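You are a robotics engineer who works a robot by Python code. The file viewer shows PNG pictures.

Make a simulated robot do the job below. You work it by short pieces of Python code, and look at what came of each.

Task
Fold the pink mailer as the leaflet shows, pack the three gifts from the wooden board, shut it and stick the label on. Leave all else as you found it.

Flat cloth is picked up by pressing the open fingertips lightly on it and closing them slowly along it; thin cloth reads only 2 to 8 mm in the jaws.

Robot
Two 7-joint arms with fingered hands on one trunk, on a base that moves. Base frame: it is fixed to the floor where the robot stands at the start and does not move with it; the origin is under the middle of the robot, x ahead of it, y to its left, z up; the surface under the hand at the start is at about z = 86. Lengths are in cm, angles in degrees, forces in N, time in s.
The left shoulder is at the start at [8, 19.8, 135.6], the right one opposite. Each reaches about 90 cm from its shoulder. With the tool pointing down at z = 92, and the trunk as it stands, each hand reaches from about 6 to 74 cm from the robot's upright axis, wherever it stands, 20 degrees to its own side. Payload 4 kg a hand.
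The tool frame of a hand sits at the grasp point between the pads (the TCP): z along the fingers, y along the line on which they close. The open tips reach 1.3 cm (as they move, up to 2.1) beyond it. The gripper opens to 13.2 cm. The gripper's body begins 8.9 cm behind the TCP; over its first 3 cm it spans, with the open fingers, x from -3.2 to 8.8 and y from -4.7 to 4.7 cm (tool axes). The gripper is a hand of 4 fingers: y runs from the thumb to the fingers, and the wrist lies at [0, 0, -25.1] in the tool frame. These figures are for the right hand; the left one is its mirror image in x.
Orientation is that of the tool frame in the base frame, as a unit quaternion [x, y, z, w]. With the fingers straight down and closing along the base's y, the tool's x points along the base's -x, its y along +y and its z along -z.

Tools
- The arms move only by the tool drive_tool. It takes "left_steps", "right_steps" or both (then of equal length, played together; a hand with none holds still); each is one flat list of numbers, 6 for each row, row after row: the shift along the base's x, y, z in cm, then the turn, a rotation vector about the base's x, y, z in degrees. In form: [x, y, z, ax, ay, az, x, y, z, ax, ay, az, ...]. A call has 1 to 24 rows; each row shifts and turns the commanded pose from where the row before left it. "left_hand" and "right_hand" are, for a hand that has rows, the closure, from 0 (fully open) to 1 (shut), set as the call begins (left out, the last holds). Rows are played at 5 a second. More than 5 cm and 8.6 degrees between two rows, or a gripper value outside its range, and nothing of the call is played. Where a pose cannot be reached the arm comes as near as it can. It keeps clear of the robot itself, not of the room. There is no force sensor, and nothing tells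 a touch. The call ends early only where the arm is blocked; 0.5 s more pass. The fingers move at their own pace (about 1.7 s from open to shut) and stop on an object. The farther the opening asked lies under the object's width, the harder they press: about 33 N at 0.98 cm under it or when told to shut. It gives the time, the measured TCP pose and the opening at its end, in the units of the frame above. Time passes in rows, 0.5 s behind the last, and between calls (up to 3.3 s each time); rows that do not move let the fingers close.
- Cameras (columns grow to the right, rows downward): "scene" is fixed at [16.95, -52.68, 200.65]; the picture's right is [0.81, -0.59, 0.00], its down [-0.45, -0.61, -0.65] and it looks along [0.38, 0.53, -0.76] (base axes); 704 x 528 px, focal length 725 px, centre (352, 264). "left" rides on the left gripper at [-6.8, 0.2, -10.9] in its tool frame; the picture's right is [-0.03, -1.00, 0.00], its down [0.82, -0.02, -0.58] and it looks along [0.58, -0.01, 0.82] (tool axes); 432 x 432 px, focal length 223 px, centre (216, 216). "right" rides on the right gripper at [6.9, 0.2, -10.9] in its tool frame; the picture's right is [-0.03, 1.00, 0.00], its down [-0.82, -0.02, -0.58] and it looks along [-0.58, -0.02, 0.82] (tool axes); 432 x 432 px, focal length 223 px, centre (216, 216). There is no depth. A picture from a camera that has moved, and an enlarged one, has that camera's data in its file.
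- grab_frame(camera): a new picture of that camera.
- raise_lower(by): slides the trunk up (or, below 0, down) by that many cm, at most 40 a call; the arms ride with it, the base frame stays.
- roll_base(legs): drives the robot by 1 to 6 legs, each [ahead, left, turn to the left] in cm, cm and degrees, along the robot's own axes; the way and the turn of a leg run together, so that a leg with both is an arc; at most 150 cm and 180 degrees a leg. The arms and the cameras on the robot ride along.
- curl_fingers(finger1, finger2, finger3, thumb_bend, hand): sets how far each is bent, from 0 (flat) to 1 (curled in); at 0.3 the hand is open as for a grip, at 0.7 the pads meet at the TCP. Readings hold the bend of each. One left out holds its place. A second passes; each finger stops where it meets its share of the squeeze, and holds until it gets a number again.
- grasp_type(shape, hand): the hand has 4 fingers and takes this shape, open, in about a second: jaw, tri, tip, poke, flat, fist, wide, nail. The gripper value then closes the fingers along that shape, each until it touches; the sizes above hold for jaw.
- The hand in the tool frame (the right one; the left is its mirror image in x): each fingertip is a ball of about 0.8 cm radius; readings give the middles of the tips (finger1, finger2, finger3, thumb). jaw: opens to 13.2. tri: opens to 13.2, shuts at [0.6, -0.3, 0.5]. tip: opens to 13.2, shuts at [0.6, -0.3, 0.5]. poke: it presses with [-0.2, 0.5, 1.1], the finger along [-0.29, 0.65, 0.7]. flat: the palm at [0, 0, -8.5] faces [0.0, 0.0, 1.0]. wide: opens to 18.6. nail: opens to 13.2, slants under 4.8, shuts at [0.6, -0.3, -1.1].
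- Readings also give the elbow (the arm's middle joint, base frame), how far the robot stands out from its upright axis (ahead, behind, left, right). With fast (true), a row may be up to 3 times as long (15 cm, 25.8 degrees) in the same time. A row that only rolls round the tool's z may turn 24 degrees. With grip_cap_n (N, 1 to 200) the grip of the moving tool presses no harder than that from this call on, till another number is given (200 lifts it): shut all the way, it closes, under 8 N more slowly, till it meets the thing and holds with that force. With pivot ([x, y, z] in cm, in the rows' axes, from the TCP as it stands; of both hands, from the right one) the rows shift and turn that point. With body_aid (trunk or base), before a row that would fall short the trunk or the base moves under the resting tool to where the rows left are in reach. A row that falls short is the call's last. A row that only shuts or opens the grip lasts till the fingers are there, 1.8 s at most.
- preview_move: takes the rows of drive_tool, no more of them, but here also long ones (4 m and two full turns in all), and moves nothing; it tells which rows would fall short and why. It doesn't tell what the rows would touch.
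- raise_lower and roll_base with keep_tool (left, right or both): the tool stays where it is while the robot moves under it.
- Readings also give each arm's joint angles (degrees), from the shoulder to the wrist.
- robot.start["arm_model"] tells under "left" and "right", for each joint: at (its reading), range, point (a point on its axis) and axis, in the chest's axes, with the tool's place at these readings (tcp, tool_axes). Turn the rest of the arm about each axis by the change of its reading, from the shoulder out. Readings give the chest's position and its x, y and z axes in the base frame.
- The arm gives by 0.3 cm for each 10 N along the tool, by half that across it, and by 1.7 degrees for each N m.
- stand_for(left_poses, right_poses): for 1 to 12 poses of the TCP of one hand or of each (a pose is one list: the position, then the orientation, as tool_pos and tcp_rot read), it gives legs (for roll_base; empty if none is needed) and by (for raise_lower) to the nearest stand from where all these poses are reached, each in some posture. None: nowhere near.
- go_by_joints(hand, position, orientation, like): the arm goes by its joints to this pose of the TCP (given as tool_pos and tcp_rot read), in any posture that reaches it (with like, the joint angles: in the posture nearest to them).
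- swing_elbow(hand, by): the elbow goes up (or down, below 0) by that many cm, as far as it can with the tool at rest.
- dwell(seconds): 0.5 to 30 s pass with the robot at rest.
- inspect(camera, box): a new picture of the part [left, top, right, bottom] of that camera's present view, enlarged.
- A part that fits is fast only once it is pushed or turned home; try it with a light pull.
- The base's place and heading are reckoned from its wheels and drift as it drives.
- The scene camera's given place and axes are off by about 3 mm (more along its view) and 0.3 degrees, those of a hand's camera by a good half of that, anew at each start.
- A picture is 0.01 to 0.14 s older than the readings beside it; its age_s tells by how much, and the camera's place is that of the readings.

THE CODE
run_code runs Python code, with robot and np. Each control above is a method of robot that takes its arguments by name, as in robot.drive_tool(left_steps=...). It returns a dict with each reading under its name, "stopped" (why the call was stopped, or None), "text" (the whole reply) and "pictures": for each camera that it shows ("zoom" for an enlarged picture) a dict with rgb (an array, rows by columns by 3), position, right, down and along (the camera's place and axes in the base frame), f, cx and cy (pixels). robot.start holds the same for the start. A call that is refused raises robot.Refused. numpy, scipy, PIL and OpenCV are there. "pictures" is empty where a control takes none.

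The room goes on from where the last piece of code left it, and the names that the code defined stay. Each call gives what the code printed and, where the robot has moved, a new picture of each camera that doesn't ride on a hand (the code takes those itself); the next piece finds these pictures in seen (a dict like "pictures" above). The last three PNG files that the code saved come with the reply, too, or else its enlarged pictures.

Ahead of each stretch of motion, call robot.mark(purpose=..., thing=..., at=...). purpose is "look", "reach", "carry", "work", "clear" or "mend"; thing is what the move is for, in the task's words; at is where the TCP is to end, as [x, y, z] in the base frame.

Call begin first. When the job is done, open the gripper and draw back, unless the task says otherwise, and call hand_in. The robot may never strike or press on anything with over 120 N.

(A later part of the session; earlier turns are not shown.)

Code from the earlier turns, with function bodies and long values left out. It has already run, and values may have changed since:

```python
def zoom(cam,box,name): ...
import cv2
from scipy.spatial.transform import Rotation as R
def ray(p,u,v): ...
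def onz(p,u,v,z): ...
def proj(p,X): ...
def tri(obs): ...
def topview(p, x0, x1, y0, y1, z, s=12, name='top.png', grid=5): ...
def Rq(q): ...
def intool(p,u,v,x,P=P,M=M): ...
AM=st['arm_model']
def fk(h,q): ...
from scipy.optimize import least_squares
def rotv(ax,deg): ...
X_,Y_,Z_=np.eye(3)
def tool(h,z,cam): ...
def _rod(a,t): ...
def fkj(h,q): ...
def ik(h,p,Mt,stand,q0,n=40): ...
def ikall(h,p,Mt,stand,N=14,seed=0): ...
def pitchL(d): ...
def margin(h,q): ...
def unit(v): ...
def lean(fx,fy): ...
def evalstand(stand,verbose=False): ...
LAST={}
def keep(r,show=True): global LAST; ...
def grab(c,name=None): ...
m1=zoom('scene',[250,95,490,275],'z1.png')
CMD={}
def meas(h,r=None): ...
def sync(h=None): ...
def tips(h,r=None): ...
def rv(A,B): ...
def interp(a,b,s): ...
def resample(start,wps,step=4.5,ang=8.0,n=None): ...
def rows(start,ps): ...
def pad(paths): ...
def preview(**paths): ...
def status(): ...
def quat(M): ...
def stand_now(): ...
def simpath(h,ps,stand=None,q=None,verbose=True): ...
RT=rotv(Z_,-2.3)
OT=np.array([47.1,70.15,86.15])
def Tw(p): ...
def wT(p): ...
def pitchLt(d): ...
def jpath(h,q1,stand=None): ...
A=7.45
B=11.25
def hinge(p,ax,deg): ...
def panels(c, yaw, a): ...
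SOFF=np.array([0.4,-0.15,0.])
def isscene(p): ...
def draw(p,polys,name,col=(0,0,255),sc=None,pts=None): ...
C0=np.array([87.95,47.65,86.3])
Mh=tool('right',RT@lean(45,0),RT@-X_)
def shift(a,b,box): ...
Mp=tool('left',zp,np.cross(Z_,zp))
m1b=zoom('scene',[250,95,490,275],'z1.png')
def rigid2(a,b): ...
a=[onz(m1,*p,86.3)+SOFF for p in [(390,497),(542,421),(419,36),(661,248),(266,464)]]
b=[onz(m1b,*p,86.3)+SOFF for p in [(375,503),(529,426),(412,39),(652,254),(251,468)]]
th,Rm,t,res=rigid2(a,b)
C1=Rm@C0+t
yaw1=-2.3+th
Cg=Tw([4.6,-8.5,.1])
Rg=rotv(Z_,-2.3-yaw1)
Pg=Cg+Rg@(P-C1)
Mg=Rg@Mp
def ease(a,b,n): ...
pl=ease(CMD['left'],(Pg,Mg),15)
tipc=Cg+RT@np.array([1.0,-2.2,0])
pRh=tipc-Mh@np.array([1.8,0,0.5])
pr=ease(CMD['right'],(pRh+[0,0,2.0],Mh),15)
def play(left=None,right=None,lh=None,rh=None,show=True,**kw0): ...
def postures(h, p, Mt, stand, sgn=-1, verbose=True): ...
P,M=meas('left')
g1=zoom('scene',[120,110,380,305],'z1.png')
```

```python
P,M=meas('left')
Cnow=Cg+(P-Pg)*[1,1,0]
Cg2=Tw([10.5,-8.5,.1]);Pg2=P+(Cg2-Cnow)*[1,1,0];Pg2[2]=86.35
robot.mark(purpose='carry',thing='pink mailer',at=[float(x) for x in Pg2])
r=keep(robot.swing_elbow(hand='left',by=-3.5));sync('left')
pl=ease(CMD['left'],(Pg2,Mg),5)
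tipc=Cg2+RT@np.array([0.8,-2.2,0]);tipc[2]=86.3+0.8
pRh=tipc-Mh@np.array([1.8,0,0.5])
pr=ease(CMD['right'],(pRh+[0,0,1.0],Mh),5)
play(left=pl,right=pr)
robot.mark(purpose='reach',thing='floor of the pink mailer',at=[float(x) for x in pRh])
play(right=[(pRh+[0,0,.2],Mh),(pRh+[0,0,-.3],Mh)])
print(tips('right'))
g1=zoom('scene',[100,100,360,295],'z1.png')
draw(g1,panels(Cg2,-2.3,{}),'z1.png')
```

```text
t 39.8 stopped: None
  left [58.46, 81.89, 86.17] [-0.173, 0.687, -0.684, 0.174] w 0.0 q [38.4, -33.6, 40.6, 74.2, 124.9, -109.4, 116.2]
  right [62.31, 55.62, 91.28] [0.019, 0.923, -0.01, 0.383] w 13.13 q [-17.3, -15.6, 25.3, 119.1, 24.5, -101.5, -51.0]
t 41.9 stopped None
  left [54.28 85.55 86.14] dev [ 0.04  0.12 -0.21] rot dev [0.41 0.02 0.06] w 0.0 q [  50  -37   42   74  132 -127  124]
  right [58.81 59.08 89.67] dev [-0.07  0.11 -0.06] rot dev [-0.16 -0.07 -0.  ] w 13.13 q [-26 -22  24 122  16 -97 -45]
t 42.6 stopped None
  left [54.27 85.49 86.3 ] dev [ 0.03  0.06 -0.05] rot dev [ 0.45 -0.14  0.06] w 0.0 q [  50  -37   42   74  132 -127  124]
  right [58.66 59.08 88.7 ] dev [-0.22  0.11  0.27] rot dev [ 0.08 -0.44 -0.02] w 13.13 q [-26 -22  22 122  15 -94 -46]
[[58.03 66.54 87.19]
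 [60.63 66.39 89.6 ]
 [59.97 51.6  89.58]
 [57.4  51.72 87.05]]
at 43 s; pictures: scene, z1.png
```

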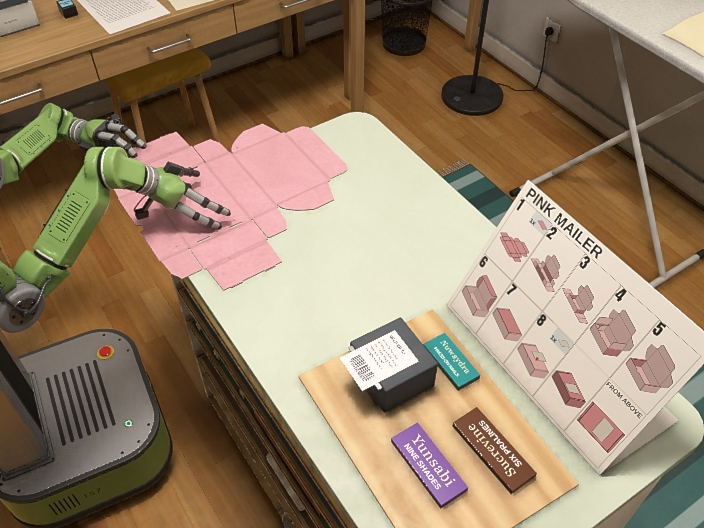

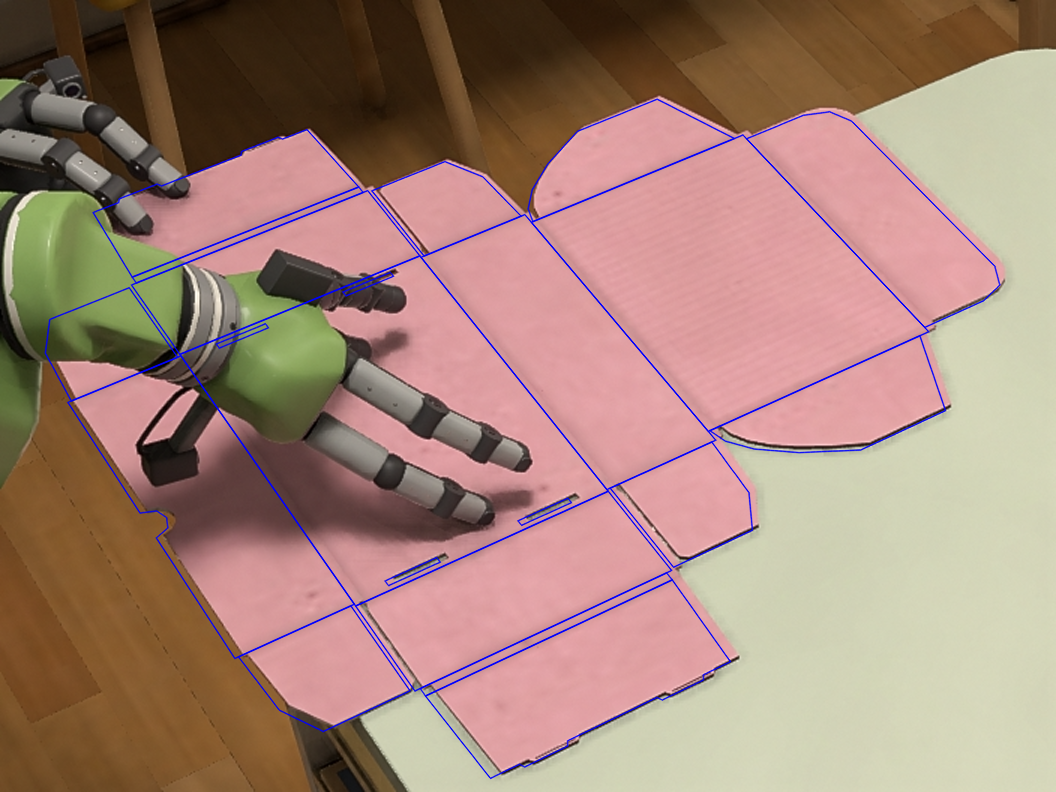

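```python
BX=dict(x=Cg2[0],y=Cg2[1],z=86.25,yaw=-2.3)
def pan(b=None): 
    b=b or BX;return panels([b['x'],b['y'],b['z']],b['yaw'],b)
def fit(obs,free,b=None,update=True):
    b0=dict(b or BX)
    def f(x):
        bb=dict(b0);bb.update(zip(free,x));pm=pan(bb);o=[]
        for p,n,i,u,v in obs:
            sc=1.5 if isscene(p) else 2;off=SOFF if isscene(p) else 0
            if isinstance(i,tuple):
                a,c=proj(p,pm[n][list(i)]-off)*sc;d=unit(c-a);o.append(d[0]*(v-a[1])-d[1]*(u-a[0]))
            else: o+=list(proj(p,pm[n][i]-off)*sc-[u,v])
        return np.array(o)
    s=least_squares(f,[b0.get(k,0) for k in free]);b0.update(zip(free,s.x))
    print({k:round(float(b0[k]),2) for k in free},'res',np.round(s.fun,1))
    if update: BX.update(b0)
    return b0
fit([(g1,'iR',11,502,771),(g1,'iR',2,739,657),(g1,'dR',5,951,407),(g1,'dL',5,659,96),(g1,'iL',2,312,129),(g1,'ebL',3,447,160)],['x','y','yaw'])
def RB(): return rotv(Z_,BX['yaw'])
def Bw(p): return np.array([BX['x'],BX['y'],BX['z']])+RB()@np.array(p,float)
def wB(p): return (np.array(p,float)-[BX['x'],BX['y'],BX['z']])@RB()
print(wT(Bw([13,B,0])),wB(tips('right')))
# finger model: joints for a given tip offset
def finger_pts(yt):
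    base=np.array([3.0,-9.0]);tip=np.array([yt,.5]);s=(7.4-yt)/6.6
    pip=np.array([5.6,-5.0])*(1-s)+np.array([4.4,-4.5])*s+np.array([.45,.1])*4*s*(1-s)*.5
    dip=np.array([6.65,-1.9])*(1-s)+np.array([2.6,-1.3])*s
    return [base,pip,dip,tip]
def hand_spheres(h,P,M,yt):
    sx=1 if h=='right' else -1;S=[];fp=finger_pts(yt)
    for x in (1.8,-1.8):
        for sy in (1,-1):
            nm='f%s%s'%('c' if x*sx>0 else 'o','+' if sy>0 else '-')
            for k,(a,b) in enumerate(zip(fp,fp[1:])):
                for s in (0,.33,.67):
                    c=a+(b-a)*s;S.append((nm+'_shaft',[x,sy*c[0],c[1]],[1.05,.95,.85][k]+(.15 if s==0 and k>0 else 0)))
            S.append((nm+'_tip',[x,sy*yt,.5],.8))
    for x in (-1.6,1.6):
        for y in (-3,0,3):
            for z in (-10.5,-12.5): S.append(('body',[x,y,z],1.9))
    S+=[('body',[0,0,-14],3.8),('wrist',[0,0,-18],4),('wrist',[0,0,-21],4.3),('wrist',[0,0,-25],5.5),('cam',[sx*7.8,0,-12.3],2.0),('cam',[sx*5,0,-13.2],.9)]
    if h=='right': S.append(('box',[-4.8,0,-12.6],2.0))
    return [s[0] for s in S],P+np.array([s[1] for s in S])@M.T,np.array([s[2] for s in S])
def polydist(Xs,poly):
    n=unit(np.cross(poly[1]-poly[0],poly[-1]-poly[0]));e1=unit(poly[1]-poly[0]);e2=np.cross(n,e1)
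    p2=((poly-poly[0])@np.stack([e1,e2],1)).astype(np.float32);x2=(Xs-poly[0])@np.stack([e1,e2],1);d=(Xs-poly[0])@n
    o=np.array([max(0,-cv2.pointPolygonTest(p2,(float(a),float(b)),True)) for a,b in x2])
    return np.hypot(o,d)
TBL=[-200,0]
def tabledist(Xs):
    t=(Xs-OT)@RT
    dx=np.maximum(6-t[:,0],0);dy=np.maximum(t[:,1]+6,0);o=np.maximum(np.hypot(dx,dy)-6,0)
    return np.where(t[:,2]>0,np.hypot(o,t[:,2]),np.where(o>0,o,t[:,2]))
def check(h,P,M,yt,b=None,thr=0.3,other=None):
    nm,Xs,rs=hand_spheres(h,P,M,yt);out={}
    items={k:polydist(Xs,v)-rs-.08 for k,v in pan(b).items() if not k.startswith('slot')}
    items['table']=tabledist(Xs)-rs
    if other is not None:
        _,X2,r2=hand_spheres(*other);items['other']=(np.linalg.norm(Xs[:,None]-X2[None],axis=2)-r2[None]).min(1)-rs-1
    for k,d in items.items():
        for n_,dd in zip(nm,d):
            if dd<thr: out[(n_,k)]=min(out.get((n_,k),9),dd)
    return ', '.join('%s/%s %.1f'%(a,k,d) for (a,k),d in out.items())
def pitchLb(d,roll=0): return RB()@rotv(Y_,roll)@rotv(X_,d)@tool('left',[0,-1,0],[0,0,1])
print(pitchLb(0))
def backpose(phi,yt,pit,roll=0,r=5.4,v=10.1,extra=0):
    ph=np.radians(phi);d=.88+extra
    tip=Bw([A+r*np.cos(ph)+d*np.sin(ph),v,r*np.sin(ph)-d*np.cos(ph)])
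    M=pitchLb(pit,roll);return tip-M@np.array([-1.8,-yt,.5]),M
for phi in [0,20,45,70,90,105,120]:
    for yt in (7.4,5.0):
        P,M=backpose(phi,yt,10+phi*.1)
        b=dict(BX,b=phi);q,e,_=ik('left',P,M,stand_now(),[13,44,-10,40,110,-112,20])
        print(phi,yt,'ik %.1f'%e,check('left',P,M,yt,b,other=('right',*CMD['right'],7.4)))
    print('   R:',check('right',*meas('right'),7.4,b))
```

```text
{'x': 57.64, 'y': 61.22, 'yaw': -1.92} res [-1.   3.   0.5 -0.6  0.4 -1.8  0.8  0.1 -2.  -1.1  1.4 -0.7]
[23.82  2.84  0.1 ] [[ 0.2   5.33  0.94]
 [ 2.82  5.27  3.35]
 [ 2.65 -9.54  3.33]
 [ 0.08 -9.51  0.8 ]]
[[ 0.    1.   -0.03]
 [ 0.   -0.03 -1.  ]
 [-1.    0.    0.  ]]
0 7.4 ik 2.5 fc-_shaft/b -0.2, fc-_tip/b -0.0, fc+_shaft/lid -0.1, fc+_tip/lid -0.0, fc-_shaft/ebL -0.7, fc+_shaft/dL -1.1, fc+_tip/dL 0.1
0 5.0 ik 0.6 fc-_shaft/b -0.2, fc-_tip/b -0.0, fc+_shaft/lid -0.1, fc+_tip/lid -0.0, fc-_shaft/ebL -1.1, fc+_shaft/dL -1.1, fc+_tip/dL 0.1
   R: fc+_tip/base -0.1, fc-_tip/base -0.1, fc+_tip/table 0.1, fc-_tip/table 0.1
20 7.4 ik 1.1 fc-_shaft/b -0.1, fc-_tip/b 0.0, fc-_shaft/ebL -0.4, fc-_shaft/dL 0.3
20 5.0 ik 0.0 fc-_shaft/b -0.3, fc-_tip/b 0.0, fc-_shaft/ebL -1.0
   R: fc+_tip/base -0.1, fc-_tip/base -0.1, fc+_tip/table 0.1, fc-_tip/table 0.1
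45 7.4 ik 0.0 fc-_shaft/b -0.0, fc-_tip/b -0.0, fc-_shaft/ebL -0.1
45 5.0 ik 0.0 fc-_shaft/b -0.3, fc-_tip/b -0.0, fc-_shaft/ebL -0.9
   R: fc+_tip/base -0.1, fc-_tip/base -0.1, fc+_tip/table 0.1, fc-_tip/table 0.1
70 7.4 ik 0.0 fc-_shaft/b 0.1, fc-_tip/b 0.0, fc-_shaft/ebL 0.2
70 5.0 ik 0.0 fc-_shaft/b -0.3, fc-_tip/b 0.0, fo-_shaft/ebL 0.0, fc-_shaft/ebL -0.8
   R: fc+_tip/base -0.1, fc-_tip/base -0.1, fc+_tip/table 0.1, fc-_tip/table 0.1
90 7.4 ik 0.0 fo-_tip/b 0.0, fc-_shaft/b 0.2, fc-_tip/b -0.0, fo-_shaft/ebL 0.2, fo-_tip/ebL -0.0, fc-_shaft/ebL 0.3
90 5.0 ik 0.0 fo-_shaft/b 0.2, fo-_tip/b 0.0, fc-_shaft/b -0.1, fc-_tip/b -0.0, fo-_shaft/ebL -0.7, fo-_tip/ebL -0.0, fc-_shaft/ebL -0.4, fc-_shaft/dL 0.3
   R: fc+_tip/base -0.1, fc-_tip/base -0.1, fc+_tip/table 0.1, fc-_tip/table 0.1
105 7.4 ik 0.0 fo-_shaft/b -0.0, fo-_tip/b -0.8, fc-_shaft/b 0.3, fc-_tip/b -0.0, fo-_shaft/ebL -0.6, fo-_tip/ebL -0.9
105 5.0 ik 0.0 fo-_shaft/b -0.1, fo-_tip/b -0.8, fc-_shaft/b -0.0, fc-_tip/b -0.0, fo-_shaft/ebL -1.1, fo-_tip/ebL -0.9, fc-_shaft/ebL -0.2
   R: fc+_tip/base -0.1, fc-_tip/base -0.1, fc+_tip/table 0.1, fc-_tip/table 0.1
120 7.4 ik 0.0 fo-_shaft/b 0.1, fo-_tip/b -0.1, fc-_tip/b -0.0, fo-_shaft/ebL -0.9, fo-_tip/ebL -0.1
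120 5.0 ik 0.0 fo-_shaft/b 0.2, fo-_tip/b -0.1, fc-_shaft/b 0.0, fc-_tip/b -0.0, fo-_shaft/ebL -1.1, fo-_tip/ebL -0.1, fc-_shaft/ebL 0.1
   R: fc+_tip/base -0.1, fc-_tip/base -0.1, fc+_tip/table 0.1, fc-_tip/table 0.1
at 43 s; pictures: none, as the robot has not moved
```

```python
def Lor(pit,roll=0,yaw=0): return RB()@rotv(Z_,yaw)@rotv(Y_,roll)@rotv(X_,pit)@tool('left',[0,-1,0],[0,0,1])
YT=5.6
def backpose(phi,r=5.3,v=10.1,extra=0,yt=YT):
    ph=np.radians(phi);d=.88+extra
    tip=Bw([A+r*np.cos(ph)+d*np.sin(ph),v,r*np.sin(ph)-d*np.cos(ph)])
    M=Lor(np.interp(phi,[0,90,130],[6,8,5]),np.interp(phi,[0,60,130],[6,-15,-60]),np.interp(phi,[0,70,130],[16,0,-4]))
    return tip-M@np.array([-1.8,-yt,.5]),M
for phi in [0,20,45,70,90,105,120,130]:
    P,M=backpose(phi)
    b=dict(BX,b=phi);q,e,_=ik('left',P,M,stand_now(),[13,44,-10,40,110,-112,20])
    print(phi,'ik %.1f'%e,np.round(q).astype(int),check('left',P,M,YT,b,other=('right',*CMD['right'],7.4)),'|R:',check('right',*meas('right'),7.4,b,thr=.05))
P,M=CMD['left'];P0,M0=backpose(0,extra=1.5)
w1=(P-4.5*M[:,2]+[1,0,0],M)
w2=(Bw([8,29,-1.5]),interp((P,M),(P0,M0),.5)[1])
w3=(Bw([16.5,27,-4.5]),rotv(Z_,10)@M0)
w4=(P0+RB()@[0,7,-.3],rotv(Z_,6)@M0)
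pa=resample(CMD['left'],[w1],step=1.2)+resample(w1,[w2,w3,w4,(P0,M0)],step=3.5,ang=8.3)
print(len(pa))
for i,(P_,M_) in enumerate(pa): print(i,np.round(wB(P_),1),check('left',P_,M_,min(YT,.8+1.0*(i+1)),thr=.5))
Q=simpath('left',pa);print(np.round(Q[::2]).astype(int));preview(left=pa)
```

```text
0 ik 0.0 [ 16  30  -7  52 116 -98  21] fc-_shaft/b -0.1, fc-_tip/b -0.0, fc-_shaft/ebL -0.8 |R: fc+_tip/base -0.1, fc-_tip/base -0.1
20 ik 0.0 [  16   32   -6   52  117 -103   20] fc-_shaft/b -0.2, fc-_tip/b -0.0, fc-_shaft/ebL -1.2 |R: fc+_tip/base -0.1, fc-_tip/base -0.1
45 ik 0.0 [  15   33   -5   56  118 -109   19] fc-_shaft/b -0.2, fc-_tip/b -0.0, fc-_shaft/ebL -1.1 |R: fc+_tip/base -0.1, fc-_tip/base -0.1
70 ik 0.0 [  15   31   -3   61  121 -116   16] fc-_shaft/b -0.1, fc-_tip/b 0.0, fc-_shaft/ebL -0.7 |R: fc+_tip/base -0.1, fc-_tip/base -0.1
90 ik 0.0 [  15   25   -1   71  123 -116    9] fc-_shaft/b -0.1, fc-_tip/b -0.0, fc-_shaft/ebL -0.5 |R: fc+_tip/base -0.1, fc-_tip/base -0.1
105 ik 0.0 [  15   22    0   76  125 -118    3] fc-_shaft/b -0.0, fc-_tip/b 0.0, fc-_shaft/ebL -0.3 |R: fc+_tip/base -0.1, fc-_tip/base -0.1
120 ik 0.0 [  15   19    0   79  128 -119   -5] fc-_shaft/b -0.0, fc-_tip/b -0.0, fc-_shaft/ebL -0.1 |R: fc+_tip/base -0.1, fc-_tip/base -0.1
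130 ik 0.0 [  15   18    0   81  130 -121  -10] fc-_shaft/b -0.0, fc-_tip/b 0.0, fc-_shaft/ebL -0.1 |R: fc+_tip/base -0.1, fc-_tip/base -0.1, box/lid -1.8
19
0 [-4.5 25.1  0.1] 
1 [-4.9 26.   0.1] 
2 [-5.2 27.   0.1] 
3 [-5.5 28.   0.1] 
4 [-3.  28.2 -0.2] 
5 [-0.5 28.4 -0.5] 
6 [ 2.1 28.6 -0.8] 
7 [ 4.6 28.7 -1.1] 
8 [ 7.1 28.9 -1.4] 
9 [ 9.  28.8 -1.9] fo-_shaft/iL 0.3, fo-_tip/iL -0.2
10 [10.7 28.4 -2.4] fo-_shaft/iL 0.0, fo-_tip/iL -0.1
11 [12.3 28.  -3. ] 
12 [13.9 27.6 -3.6] 
13 [15.5 27.2 -4.2] 
14 [16.7 25.7 -4.6] 
15 [17.2 22.3 -4.8] 
16 [17.7 19.  -5. ] 
17 [17.7 15.6 -4.8] 
18 [17.7 12.2 -4.7] 
left max err 0.00 at 3 qmin [  16  -36    9   34  117 -140   15] qmax [ 58  25  47  72 140 -98 131] end [ 16  25   9  34 117 -98  15] elbow minz 96
[[  52  -36   43   72  134 -130  125]
 [  56  -36   45   69  138 -137  129]
 [  54  -29   45   62  138 -136  120]
 [  47  -16   39   54  135 -131  100]
 [  42   -1   31   44  132 -128   81]
 [  39    7   25   41  127 -121   59]
 [  36   14   19   39  122 -114   38]
 [  32   20   13   37  118 -106   20]
 [  24   22   11   36  117 -100   17]
 [  16   25    9   34  117  -98   15]]
every row is in reach
left fingertips at the last pose, as now bent (base frame): [[76.9, 72.5, 83.2], [76.4, 72.9, 79.6], [75.2, 72.6, 79.7], [75.7, 72.3, 83.4]]
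at 43 s; pictures: scene
```

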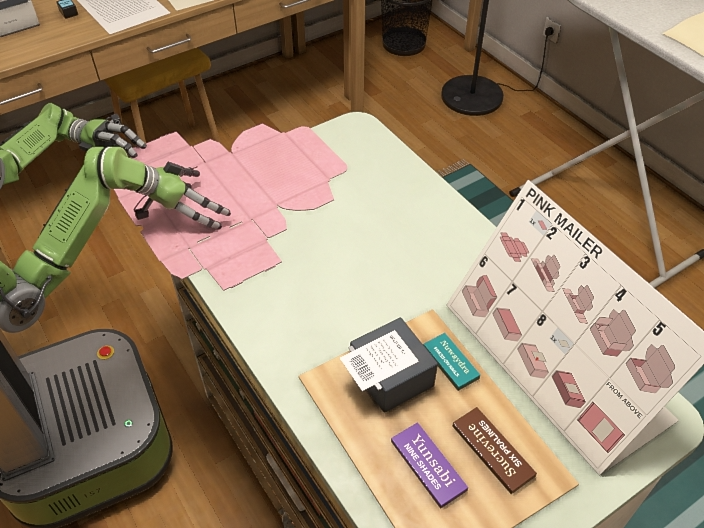

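```python
P,M=CMD['left']
w0=(P+RB()@[0,.2,0],M)
w1=(P+RB()@[4,4.6,0],M)
w2=(Bw([8,31.3,-1.5]),interp((P,M),(P0,M0),.5)[1])
w3=(Bw([16.5,29,-4.5]),rotv(Z_,12)@M0)
pa=[w0,w0]+resample(w0,[w1],step=2.1)+resample(w1,[w2,w3,w4,(P0,M0)],step=3.5,ang=8.3)
for i,(P_,M_) in enumerate(pa):
    c=check('left',P_,M_,min(YT,.8+.9*(i+1)),thr=.5)
    if c: print(i,np.round(wB(P_),1),c)
Q=simpath('left',pa);print(np.round(Q[:8]).astype(int))
robot.mark(purpose='reach',thing='back wall of the pink mailer',at=[float(x) for x in P0])
play(left=pa,lh=0.27,grip_cap_n=200)
print(wB(tips('left')))
L3=grab('left');draw(L3,pan(),'left.png',pts=tips('left'))
```

```text
left max err 0.00 at 4 qmin [  16  -37    8   34  117 -131   15] qmax [ 51  26  43  73 134 -98 125] end [ 16  26   8  34 117 -98  15] elbow minz 96
[[  50  -36   42   73  133 -127  123]
 [  50  -37   42   73  133 -127  123]
 [  50  -33   42   69  133 -127  124]
 [  51  -29   43   66  133 -128  125]
 [  51  -26   43   62  134 -129  125]
 [  49  -21   41   58  134 -129  117]
 [  48  -15   38   54  134 -129  109]
 [  47  -10   36   50  134 -130  100]]
t 47.3 stopped None
  left [75.83 72.95 81.41] dev [ 0.05  0.08 -0.15] rot dev [-0.08 -0.11  0.35] w 9.43 q [ 17  25   8  37 117 -98  16]
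  right [58.77 58.97 88.64] dev [-0.11  0.    0.21] rot dev [-0.12 -0.18 -0.11] w 13.1 q [-26 -22  22 122  15 -94 -46]
[[23.57 13.4  -3.7 ]
 [23.02 13.52 -7.25]
 [12.41 10.32 -6.04]
 [12.8  10.07 -2.38]]
at 47 s; pictures: scene, left.png
```

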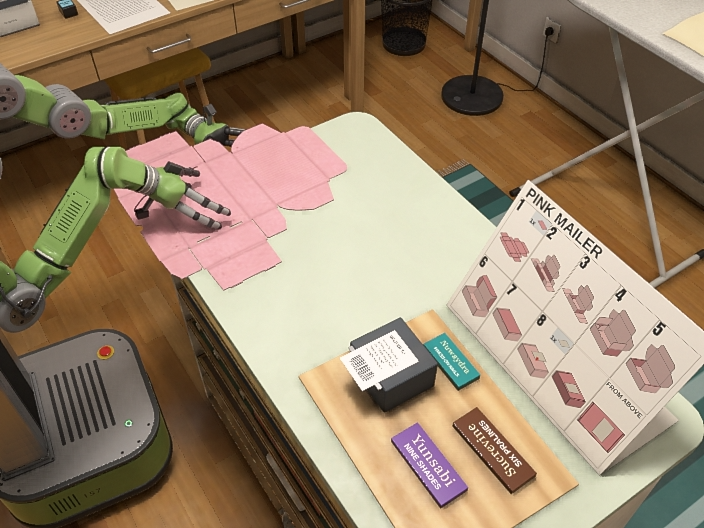

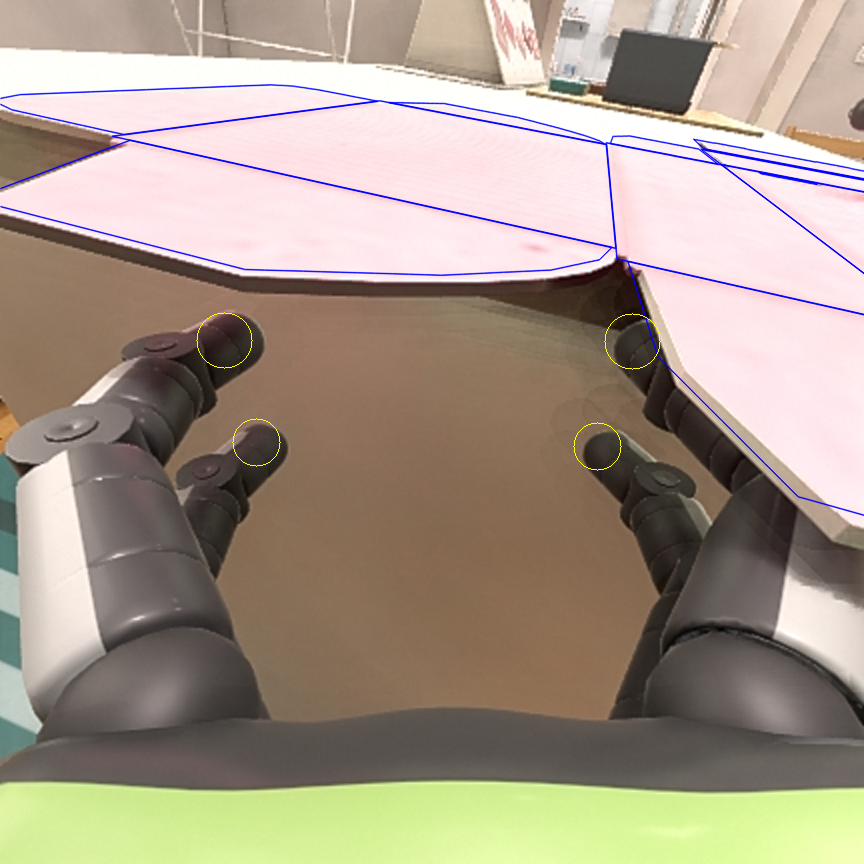

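```python
Pl,Ml=meas('left')
for nm,(u,v) in dict(pip=(70,428),dip=(162,345)).items(): print(nm,intool(L3,u/2,v/2,-2.75,Pl,Ml))
robot.mark(purpose='work',thing='back wall of the pink mailer',at=[float(x) for x in backpose(110)[0]])
play(left=[backpose(0,extra=.5)]+[backpose(p) for p in [4,14,25,36,46]])
L3=grab('left');draw(L3,pan(dict(BX,b=46)),'left.png',pts=tips('left'))
g1=zoom('scene',[100,60,360,295],'z1.png');draw(g1,pan(dict(BX,b=46)),'z1.png')
```

```text
pip [-2.75  5.79 -5.23]
dip [-2.75  5.89 -2.05]
t 49.0 stopped None
  left [75.55 72.13 88.67] dev [ 0.05  0.13 -0.06] rot dev [-0.15 -1.39 -0.03] w 9.47 q [  16   24   14   44  119 -110   16]
  right [58.81 59.22 89.26] dev [-0.07  0.25  0.83] rot dev [ 0.36 -0.29  0.22] w 13.07 q [-26 -22  23 122  16 -95 -46]
at 49 s; pictures: scene, left.png, z1.png
```

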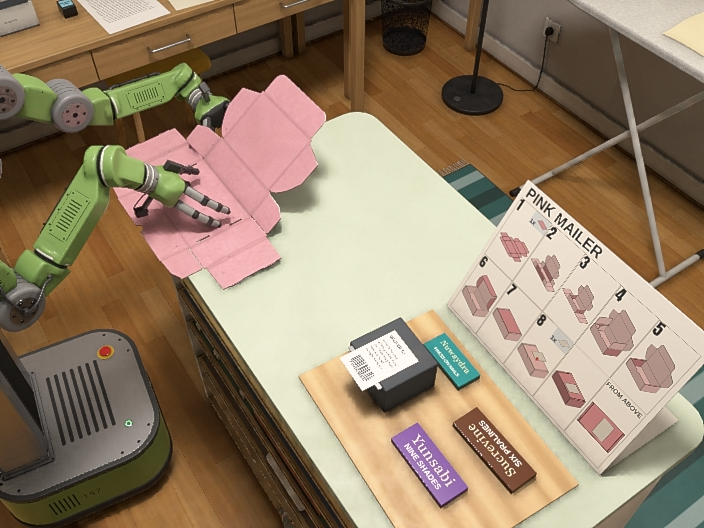

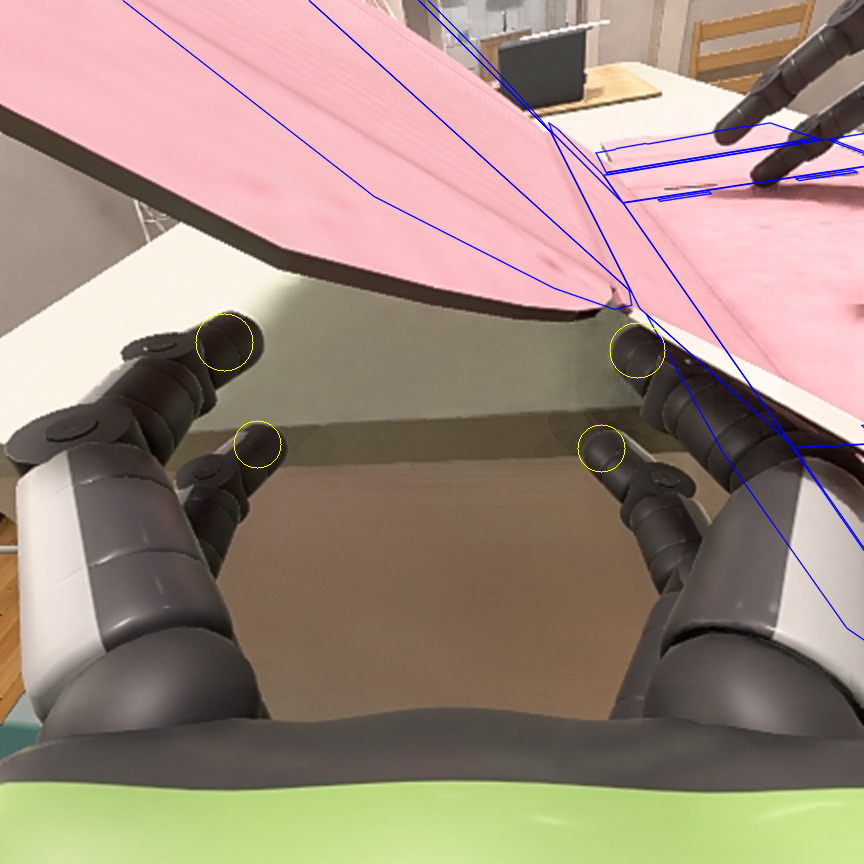

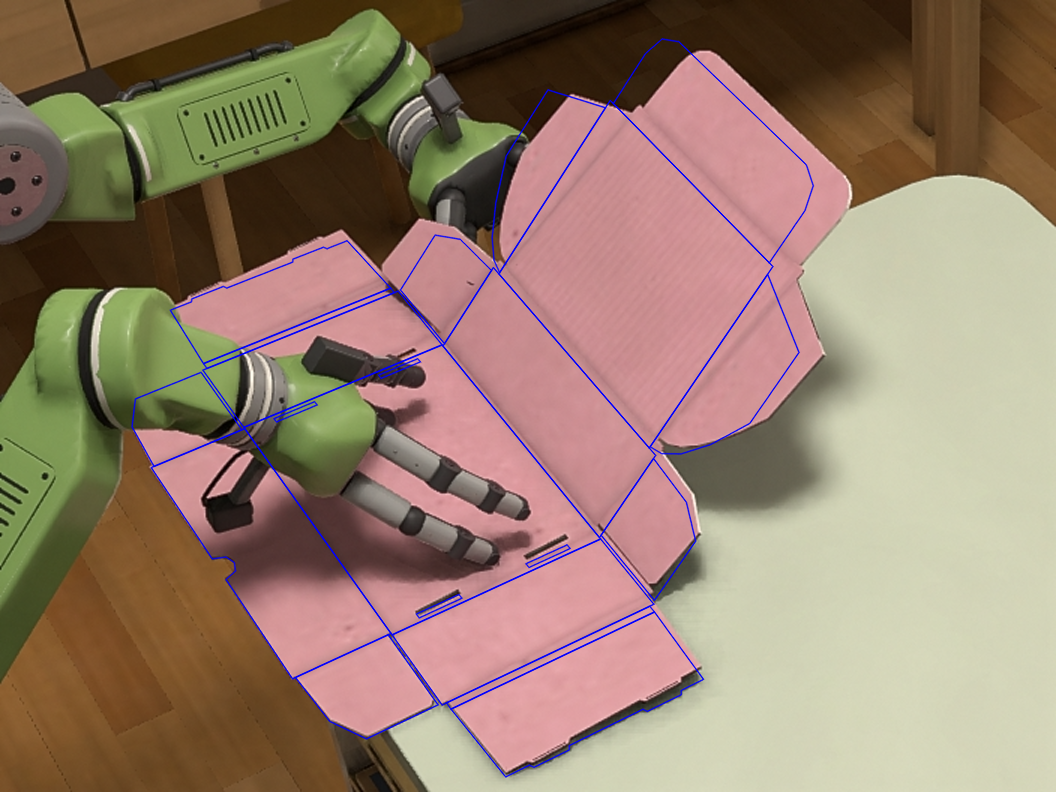

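```python
print(LAST['left_fingertips'],LAST['left_bend'],LAST['right_fingertips'],LAST['right_bend'],LAST['chest position'],LAST['chest axes'])
print(wB(tips('right')),wB(tips('left')))
R3=grab('right');draw(R3,pan(dict(BX,b=46)),'right.png',pts=tips('right'))
g2=zoom('scene',[170,100,260,170],'z1.png')
```

```text
[[-1.79, 5.7, 0.42], [1.8, 5.58, 0.52], [1.73, -5.57, 0.6], [-1.8, -5.65, 0.47]] [0.41, 0.41, 0.41, 0.41] [[1.78, 7.34, 0.49], [-1.81, 7.39, 0.57], [-1.77, -7.42, 0.52], [1.73, -7.45, 0.52]] [0.3, 0.3, 0.3, 0.31] [12.51, 73.73, 125.54] [[0.985, -0.1726, -0.0011], [0.1726, 0.985, -0.0008], [0.0012, 0.0006, 1.0]]
[[ 0.35  5.39  1.45]
 [ 2.93  5.42  3.94]
 [ 2.83 -9.39  3.85]
 [ 0.37 -9.4   1.37]] [[22.81 11.38  5.25]
 [23.37 11.76  1.72]
 [12.49 10.62 -0.44]
 [11.74 10.26  2.99]]
at 49 s; pictures: right.png, z1.png
```

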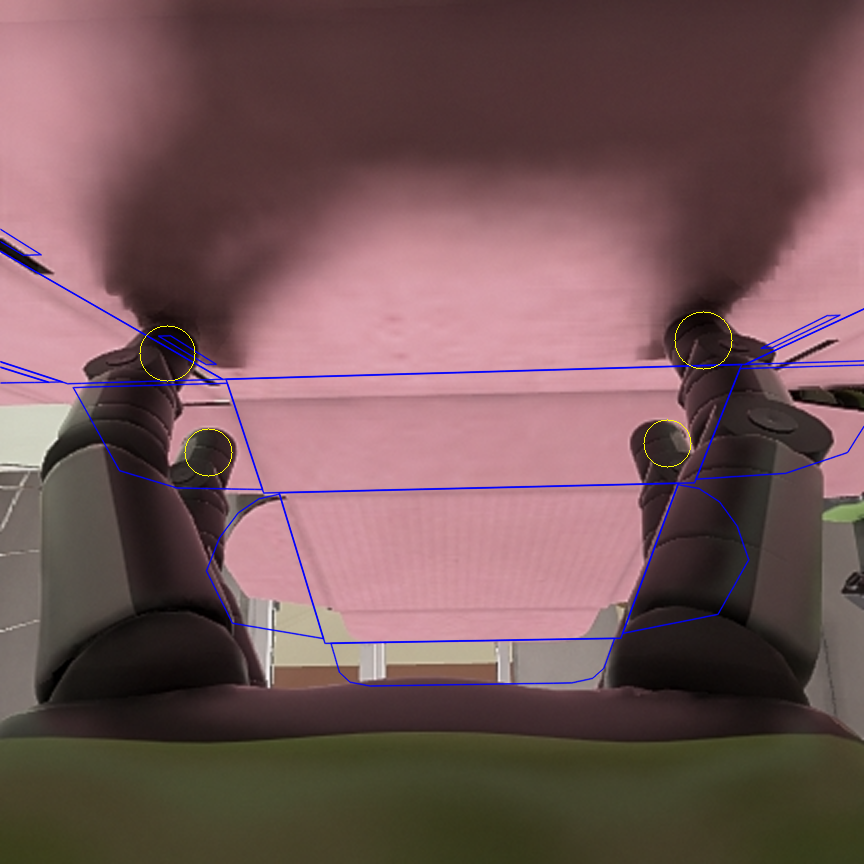

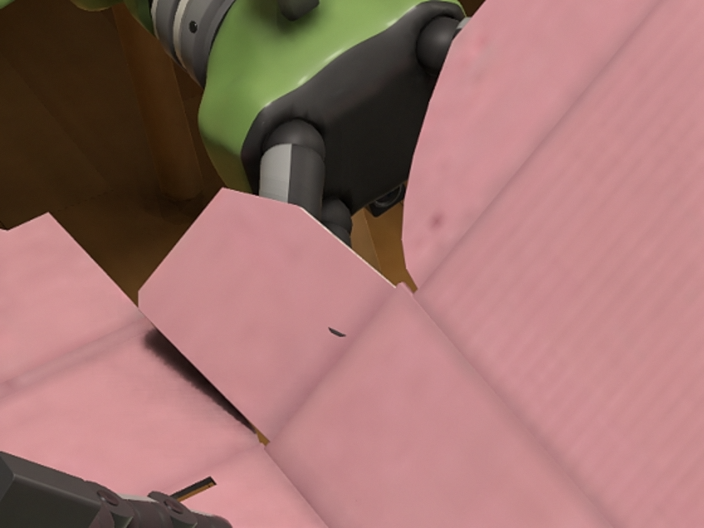

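```python
for seq in [[53,60],[68,76]]:
    play(left=[backpose(p) for p in seq])
    dz=meas('right')[0][2]-CMD['right'][0][2]
    print(wB(tips('right'))[[0,3]],wB(tips('left'))[2:])
    if dz>1.15: break
g1=zoom('scene',[100,30,360,295],'z1.png');draw(g1,pan(dict(BX,b=seq[-1])),'z1.png')
L3=grab('left');draw(L3,pan(dict(BX,b=seq[-1])),'left.png',pts=tips('left'))
```

```text
t 49.9 stopped None
  left [74.79 71.98 90.27] dev [0.1  0.26 0.08] rot dev [-0.29 -1.15 -0.17] w 9.53 q [  16   24   15   46  120 -114   16]
  right [58.76 59.09 89.07] dev [-0.12  0.12  0.64] rot dev [ 0.11 -0.18  0.24] w 13.11 q [-26 -22  23 122  16 -95 -46]
[[ 0.3   5.44  1.16]
 [ 0.19 -9.51  1.2 ]] [[11.94 10.76  0.75]
 [10.89 10.47  4.23]]
t 50.8 stopped None
  left [73.46 71.67 92.16] dev [0.08 0.17 0.14] rot dev [-0.13 -0.4   0.07] w 9.55 q [  16   20   18   51  122 -116   12]
  right [58.73 59.19 88.68] dev [-0.15  0.22  0.25] rot dev [-0.25 -0.17  0.21] w 13.19 q [-26 -22  22 122  15 -94 -46]
[[ 0.33  5.34  0.71]
 [ 0.2  -9.29  0.67]] [[11.22 10.62  1.88]
 [ 9.59 10.35  5.13]]
at 51 s; pictures: scene, z1.png, left.png
```

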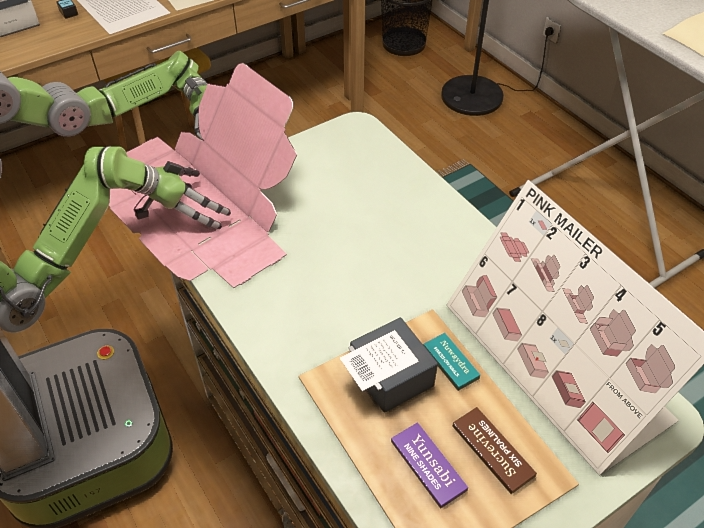

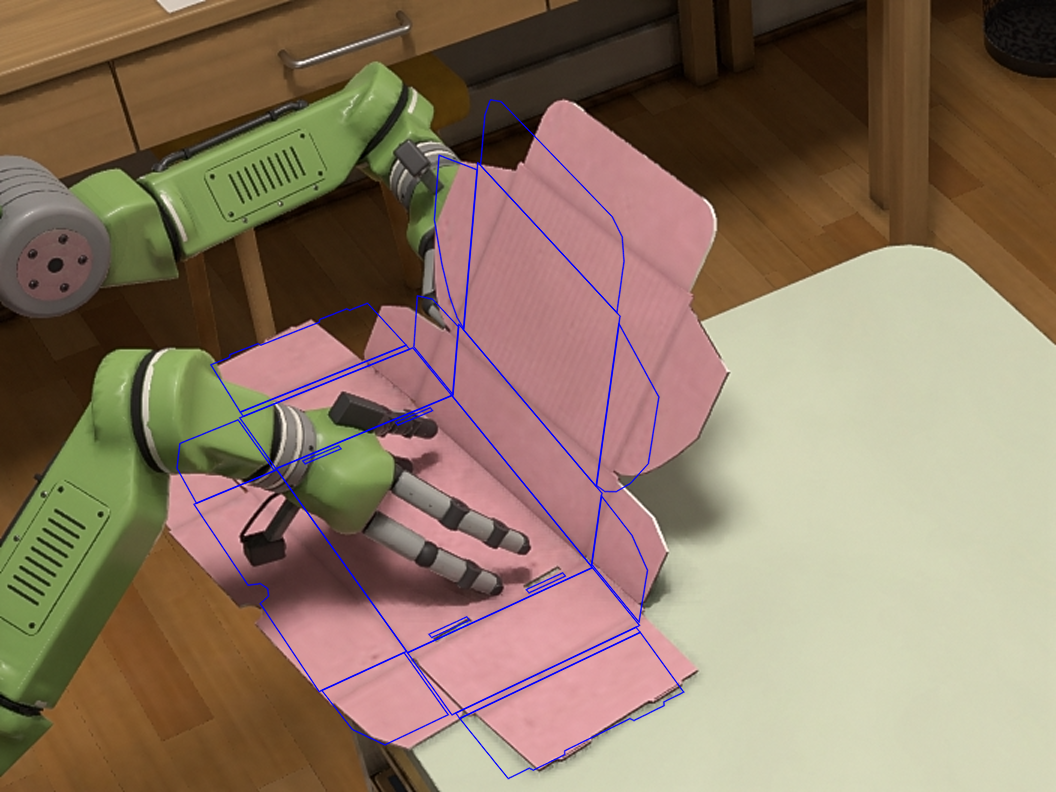

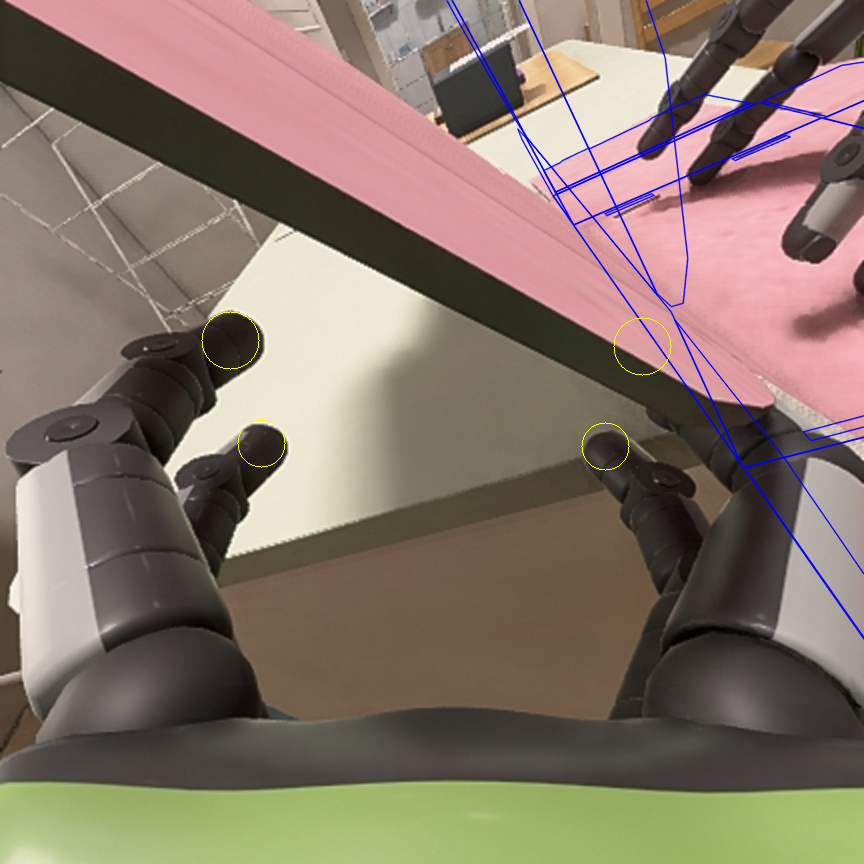

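```python
BX.update(b=62,lid=0,yaw=8)
fit([(g1,'iR',11,539,769),(g1,'iR',2,697,671),(g1,'dR',5,728,372),(g1,'iL',2,313,320),(g1,'ebR',3,667,551),(g1,'lid',2,524,163),(g1,'lid',1,695,297),(g1,'dL',5,462,161),(g1,'efR',4,459,715)],['x','y','yaw','b','lid'])
fit([(g1,'ebL',3,382,307)],['ebL'])
draw(g1,pan(),'z1.png');draw(L3,pan(),'left.png',pts=tips('left'))
R3=grab('right');draw(R3,pan(),'right.png',pts=tips('right'))
print(wB(tips('left')),wB(tips('right')))
print(check('left',*meas('left'),5.6,thr=1))
```

```text
{'x': 56.26, 'y': 61.44, 'yaw': 5.22, 'b': 56.19, 'lid': -3.29} res [-3.2  2.3 -0.9 -0.2  1.3 -0.2 -1.4 -1.9 -0.9 -0.7 -1.7  0.7 -1.6  0.3  2.6 -0.4  5.7 -0.3]
{'ebL': 3.84} res [ 0.3 -3.6]
[[22.33  7.41  9.93]
 [23.8   7.59  6.66]
 [13.8   8.8   1.88]
 [12.16  8.74  5.13]] [[  2.35   4.91   0.71]
 [  4.86   4.65   3.28]
 [  2.91 -10.03   3.35]
 [  0.4   -9.59   0.67]]
fc-_shaft/b 0.2, fc-_tip/b 0.3, fc-_shaft/lid 0.1, fc-_tip/lid 0.3, fc-_shaft/ebL 0.3, fc-_shaft/dL 0.1
at 51 s; pictures: z1.png, left.png, right.png
```

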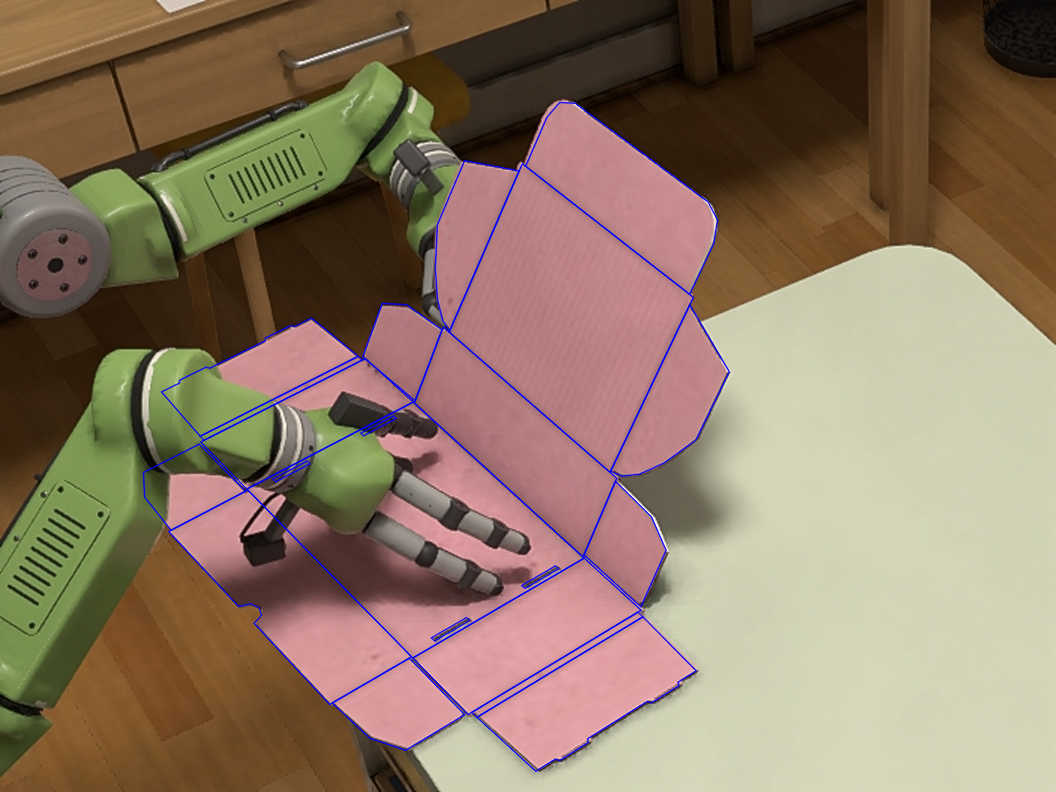

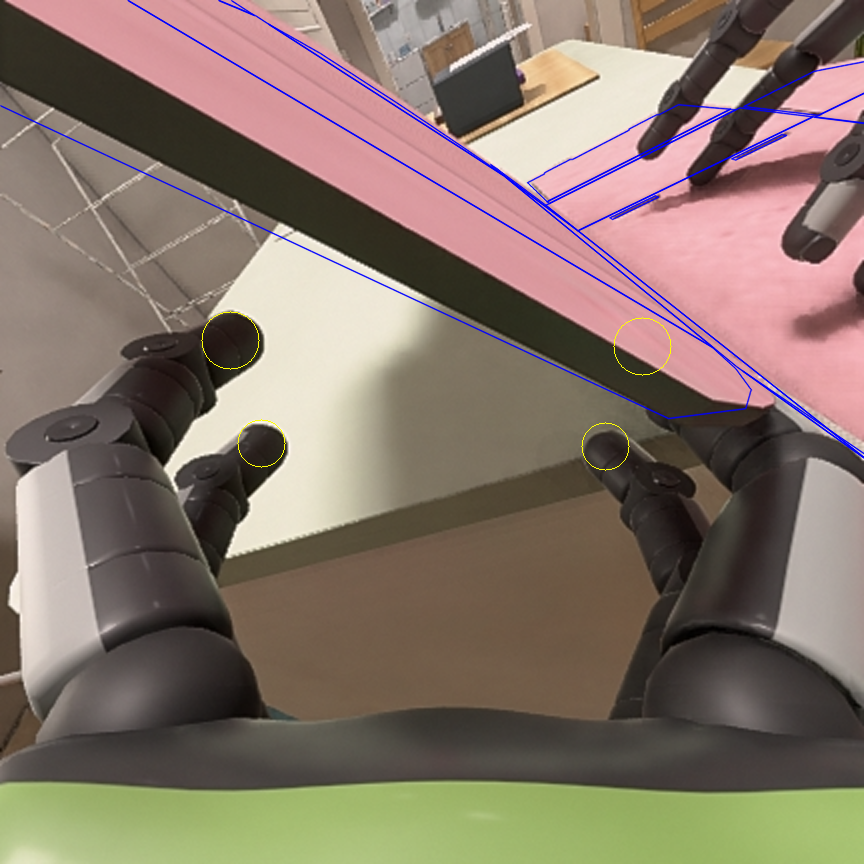

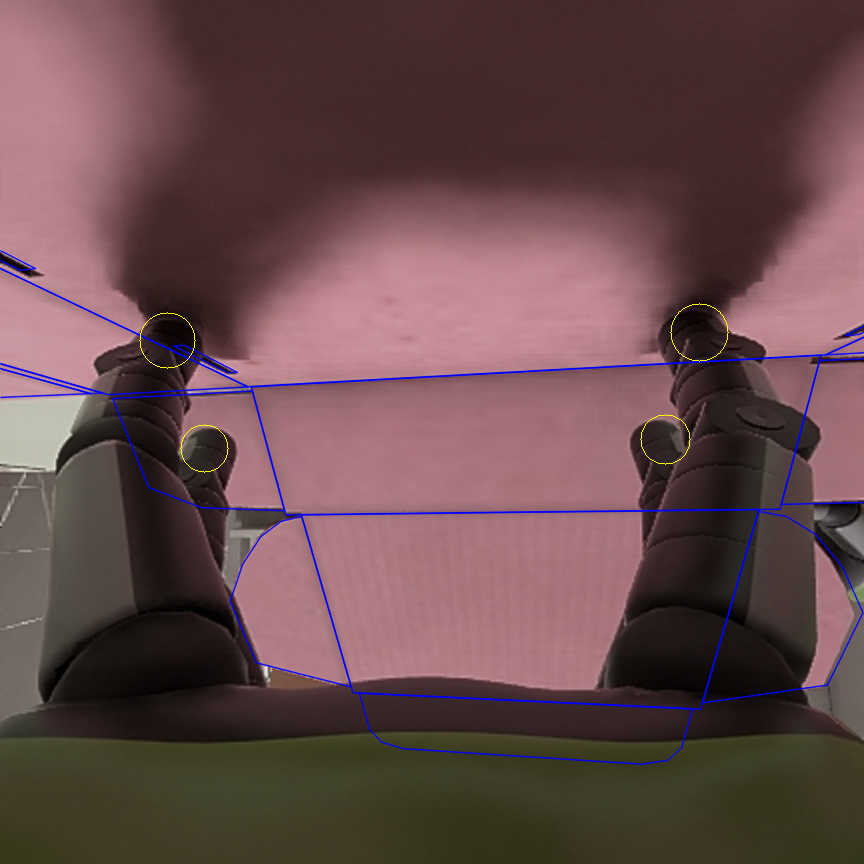

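```python
Pl,Ml=meas('left')
FT={}
for yt,pp in {7.4:[(88,422),(130,344)],5.55:[(70,428),(162,345)],3.45:[(127,415),(238,340)],0.7:[(227,400),(337,337)]}.items():
    FT[yt]=[intool(L3,u/2,v/2,-2.7,Pl,Ml)[1:]+[.2,0] for u,v in pp];print(yt,FT[yt])
def finger_pts(yt):
    ks=sorted(FT);g=lambda j:np.array([np.interp(yt,ks,[FT[k][j][i] for k in ks]) for i in (0,1)])
    return [np.array([3.0,-9.0]),g(0),g(1),np.array([yt,.5])]
def backpose(phi,r=8.0,v=9.0,extra=0,yt=YT):
    ph=np.radians(phi);d=.95+extra
    tip=Bw([A+r*np.cos(ph)+d*np.sin(ph),v,r*np.sin(ph)-d*np.cos(ph)])
    M=Lor(np.interp(phi,[0,90,130],[6,6,5]),np.interp(phi,[0,56,130],[6,-22,-62]),np.interp(phi,[56,80,130],[-5,-4,-4]))
    return tip-M@np.array([-1.8,-yt,.5]),M
for phi in [60,70,90,105,115,120,130]:
    P,M=backpose(phi)
    b=dict(BX,b=phi,lid=0);q,e,_=ik('left',P,M,stand_now(),[13,44,-10,40,110,-112,20])
    print(phi,'ik %.1f'%e,np.round(q).astype(int),check('left',P,M,YT,b,thr=.8,other=('right',*CMD['right'],7.4)),'|R:',check('right',*meas('right'),7.4,b,thr=.05))
print(backpose(60)[0]-CMD['left'][0],rv(CMD['left'][1],backpose(60)[1]))
```

```text
7.4 [array([ 6.05, -4.92]), array([ 7.02, -1.91])]
5.55 [array([ 6.23, -5.1 ]), array([ 6.32, -1.92])]
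3.45 [array([ 5.55, -4.69]), array([ 4.79, -1.57])]
0.7 [array([ 4.08, -4.15]), array([ 2.62, -1.27])]
60 ik 0.0 [  16   27   -1   68  123 -115   18] fc-_shaft/b -0.0, fc-_tip/b 0.7, fc-_shaft/lid -0.3, fc-_tip/lid 0.1, fc-_shaft/ebL 0.2, fc-_shaft/dL -0.6 |R: fc+_tip/base -0.1, fc-_tip/base -0.0
70 ik 0.0 [  16   23    1   75  123 -114   16] fc-_shaft/b -0.0, fc-_tip/b 0.7, fc-_shaft/lid -0.3, fc-_tip/lid 0.1, fc-_shaft/ebL 0.2, fc-_shaft/dL -0.6 |R: fc+_tip/base -0.1, fc-_tip/base -0.0
90 ik 0.0 [  16   15    3   86  123 -113   10] fc-_shaft/b -0.0, fc-_tip/b 0.7, fc-_shaft/lid -0.3, fc-_tip/lid 0.1, fc-_shaft/ebL 0.2, fc-_shaft/dL -0.7 |R: fc+_tip/base -0.1, fc-_tip/base -0.0
105 ik 0.0 [  16   11    4   92  124 -113    5] fc-_shaft/b 0.0, fc-_tip/b 0.7, fc-_shaft/lid -0.3, fc-_tip/lid 0.1, fc-_shaft/ebL 0.2, fc-_shaft/dL -0.7 |R: fc+_tip/base -0.1, fc-_tip/base -0.0
115 ik 0.0 [  16    8    4   96  124 -112    0] fc-_shaft/b 0.0, fc-_tip/b 0.7, fc-_shaft/lid -0.3, fc-_tip/lid 0.1, fc-_shaft/ebL 0.2, fc-_shaft/dL -0.7 |R: fc+_tip/base -0.1, fc-_tip/base -0.0
120 ik 0.0 [  16    6    4   97  124 -112   -3] fc-_shaft/b 0.0, fc-_tip/b 0.7, fc-_shaft/lid -0.4, fc-_tip/lid 0.1, fc-_shaft/ebL 0.3, fc-_shaft/dL -0.7 |R: fc+_tip/base -0.1, fc-_tip/base -0.0, fo+_shaft/b -0.1, fo+_tip/b -0.3, box/lid -0.2
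130 ik 0.0 [  17    3    4  100  125 -112   -8] fo-_shaft/b 0.6, fc-_shaft/b 0.0, fc-_tip/b 0.7, fc-_shaft/lid -0.4, fc-_tip/lid 0.1, fo-_shaft/ebL 0.6, fc-_shaft/ebL 0.3, fc-_shaft/dL -0.8 |R: fc+_tip/base -0.1, fc-_tip/base -0.0, fo+_shaft/b -0.9, fo+_tip/b -0.8, fo+_shaft/lid -0.9, body/lid -0.5, box/lid -0.8, wrist/t -0.3
[0.1  0.75 1.39] [-1.51  1.15  2.  ]
at 51 s; pictures: none, as the robot has not moved
```

```python
P,M=CMD['right']
hold=(P+[0,0,-.45],rotv(X_,-1.2)@M)
play(right=[hold,hold,hold,hold,hold,hold],left=[CMD['left']]+[backpose(p,r=6.8,v=9.0) for p in [60,69,78,87,94]])
g1=zoom('scene',[80,20,340,295],'z1.png');draw(g1,pan(dict(BX,b=94,lid=0)),'z1.png')
R3=grab('right');draw(R3,pan(dict(BX,b=94,lid=0)),'right.png',pts=tips('right'))
```

```text
t 52.6 stopped None
  left [68.75 72.27 95.59] dev [ 0.13  0.35 -0.01] rot dev [ 0.07 -0.15  0.2 ] w 9.55 q [  17    4   25   71  123 -113    4]
  right [58.7  59.2  88.64] dev [-0.18  0.23  0.66] rot dev [ 1.04 -0.53  0.26] w 13.18 q [-26 -22  22 122  15 -94 -46]
at 53 s; pictures: scene, z1.png, right.png
```

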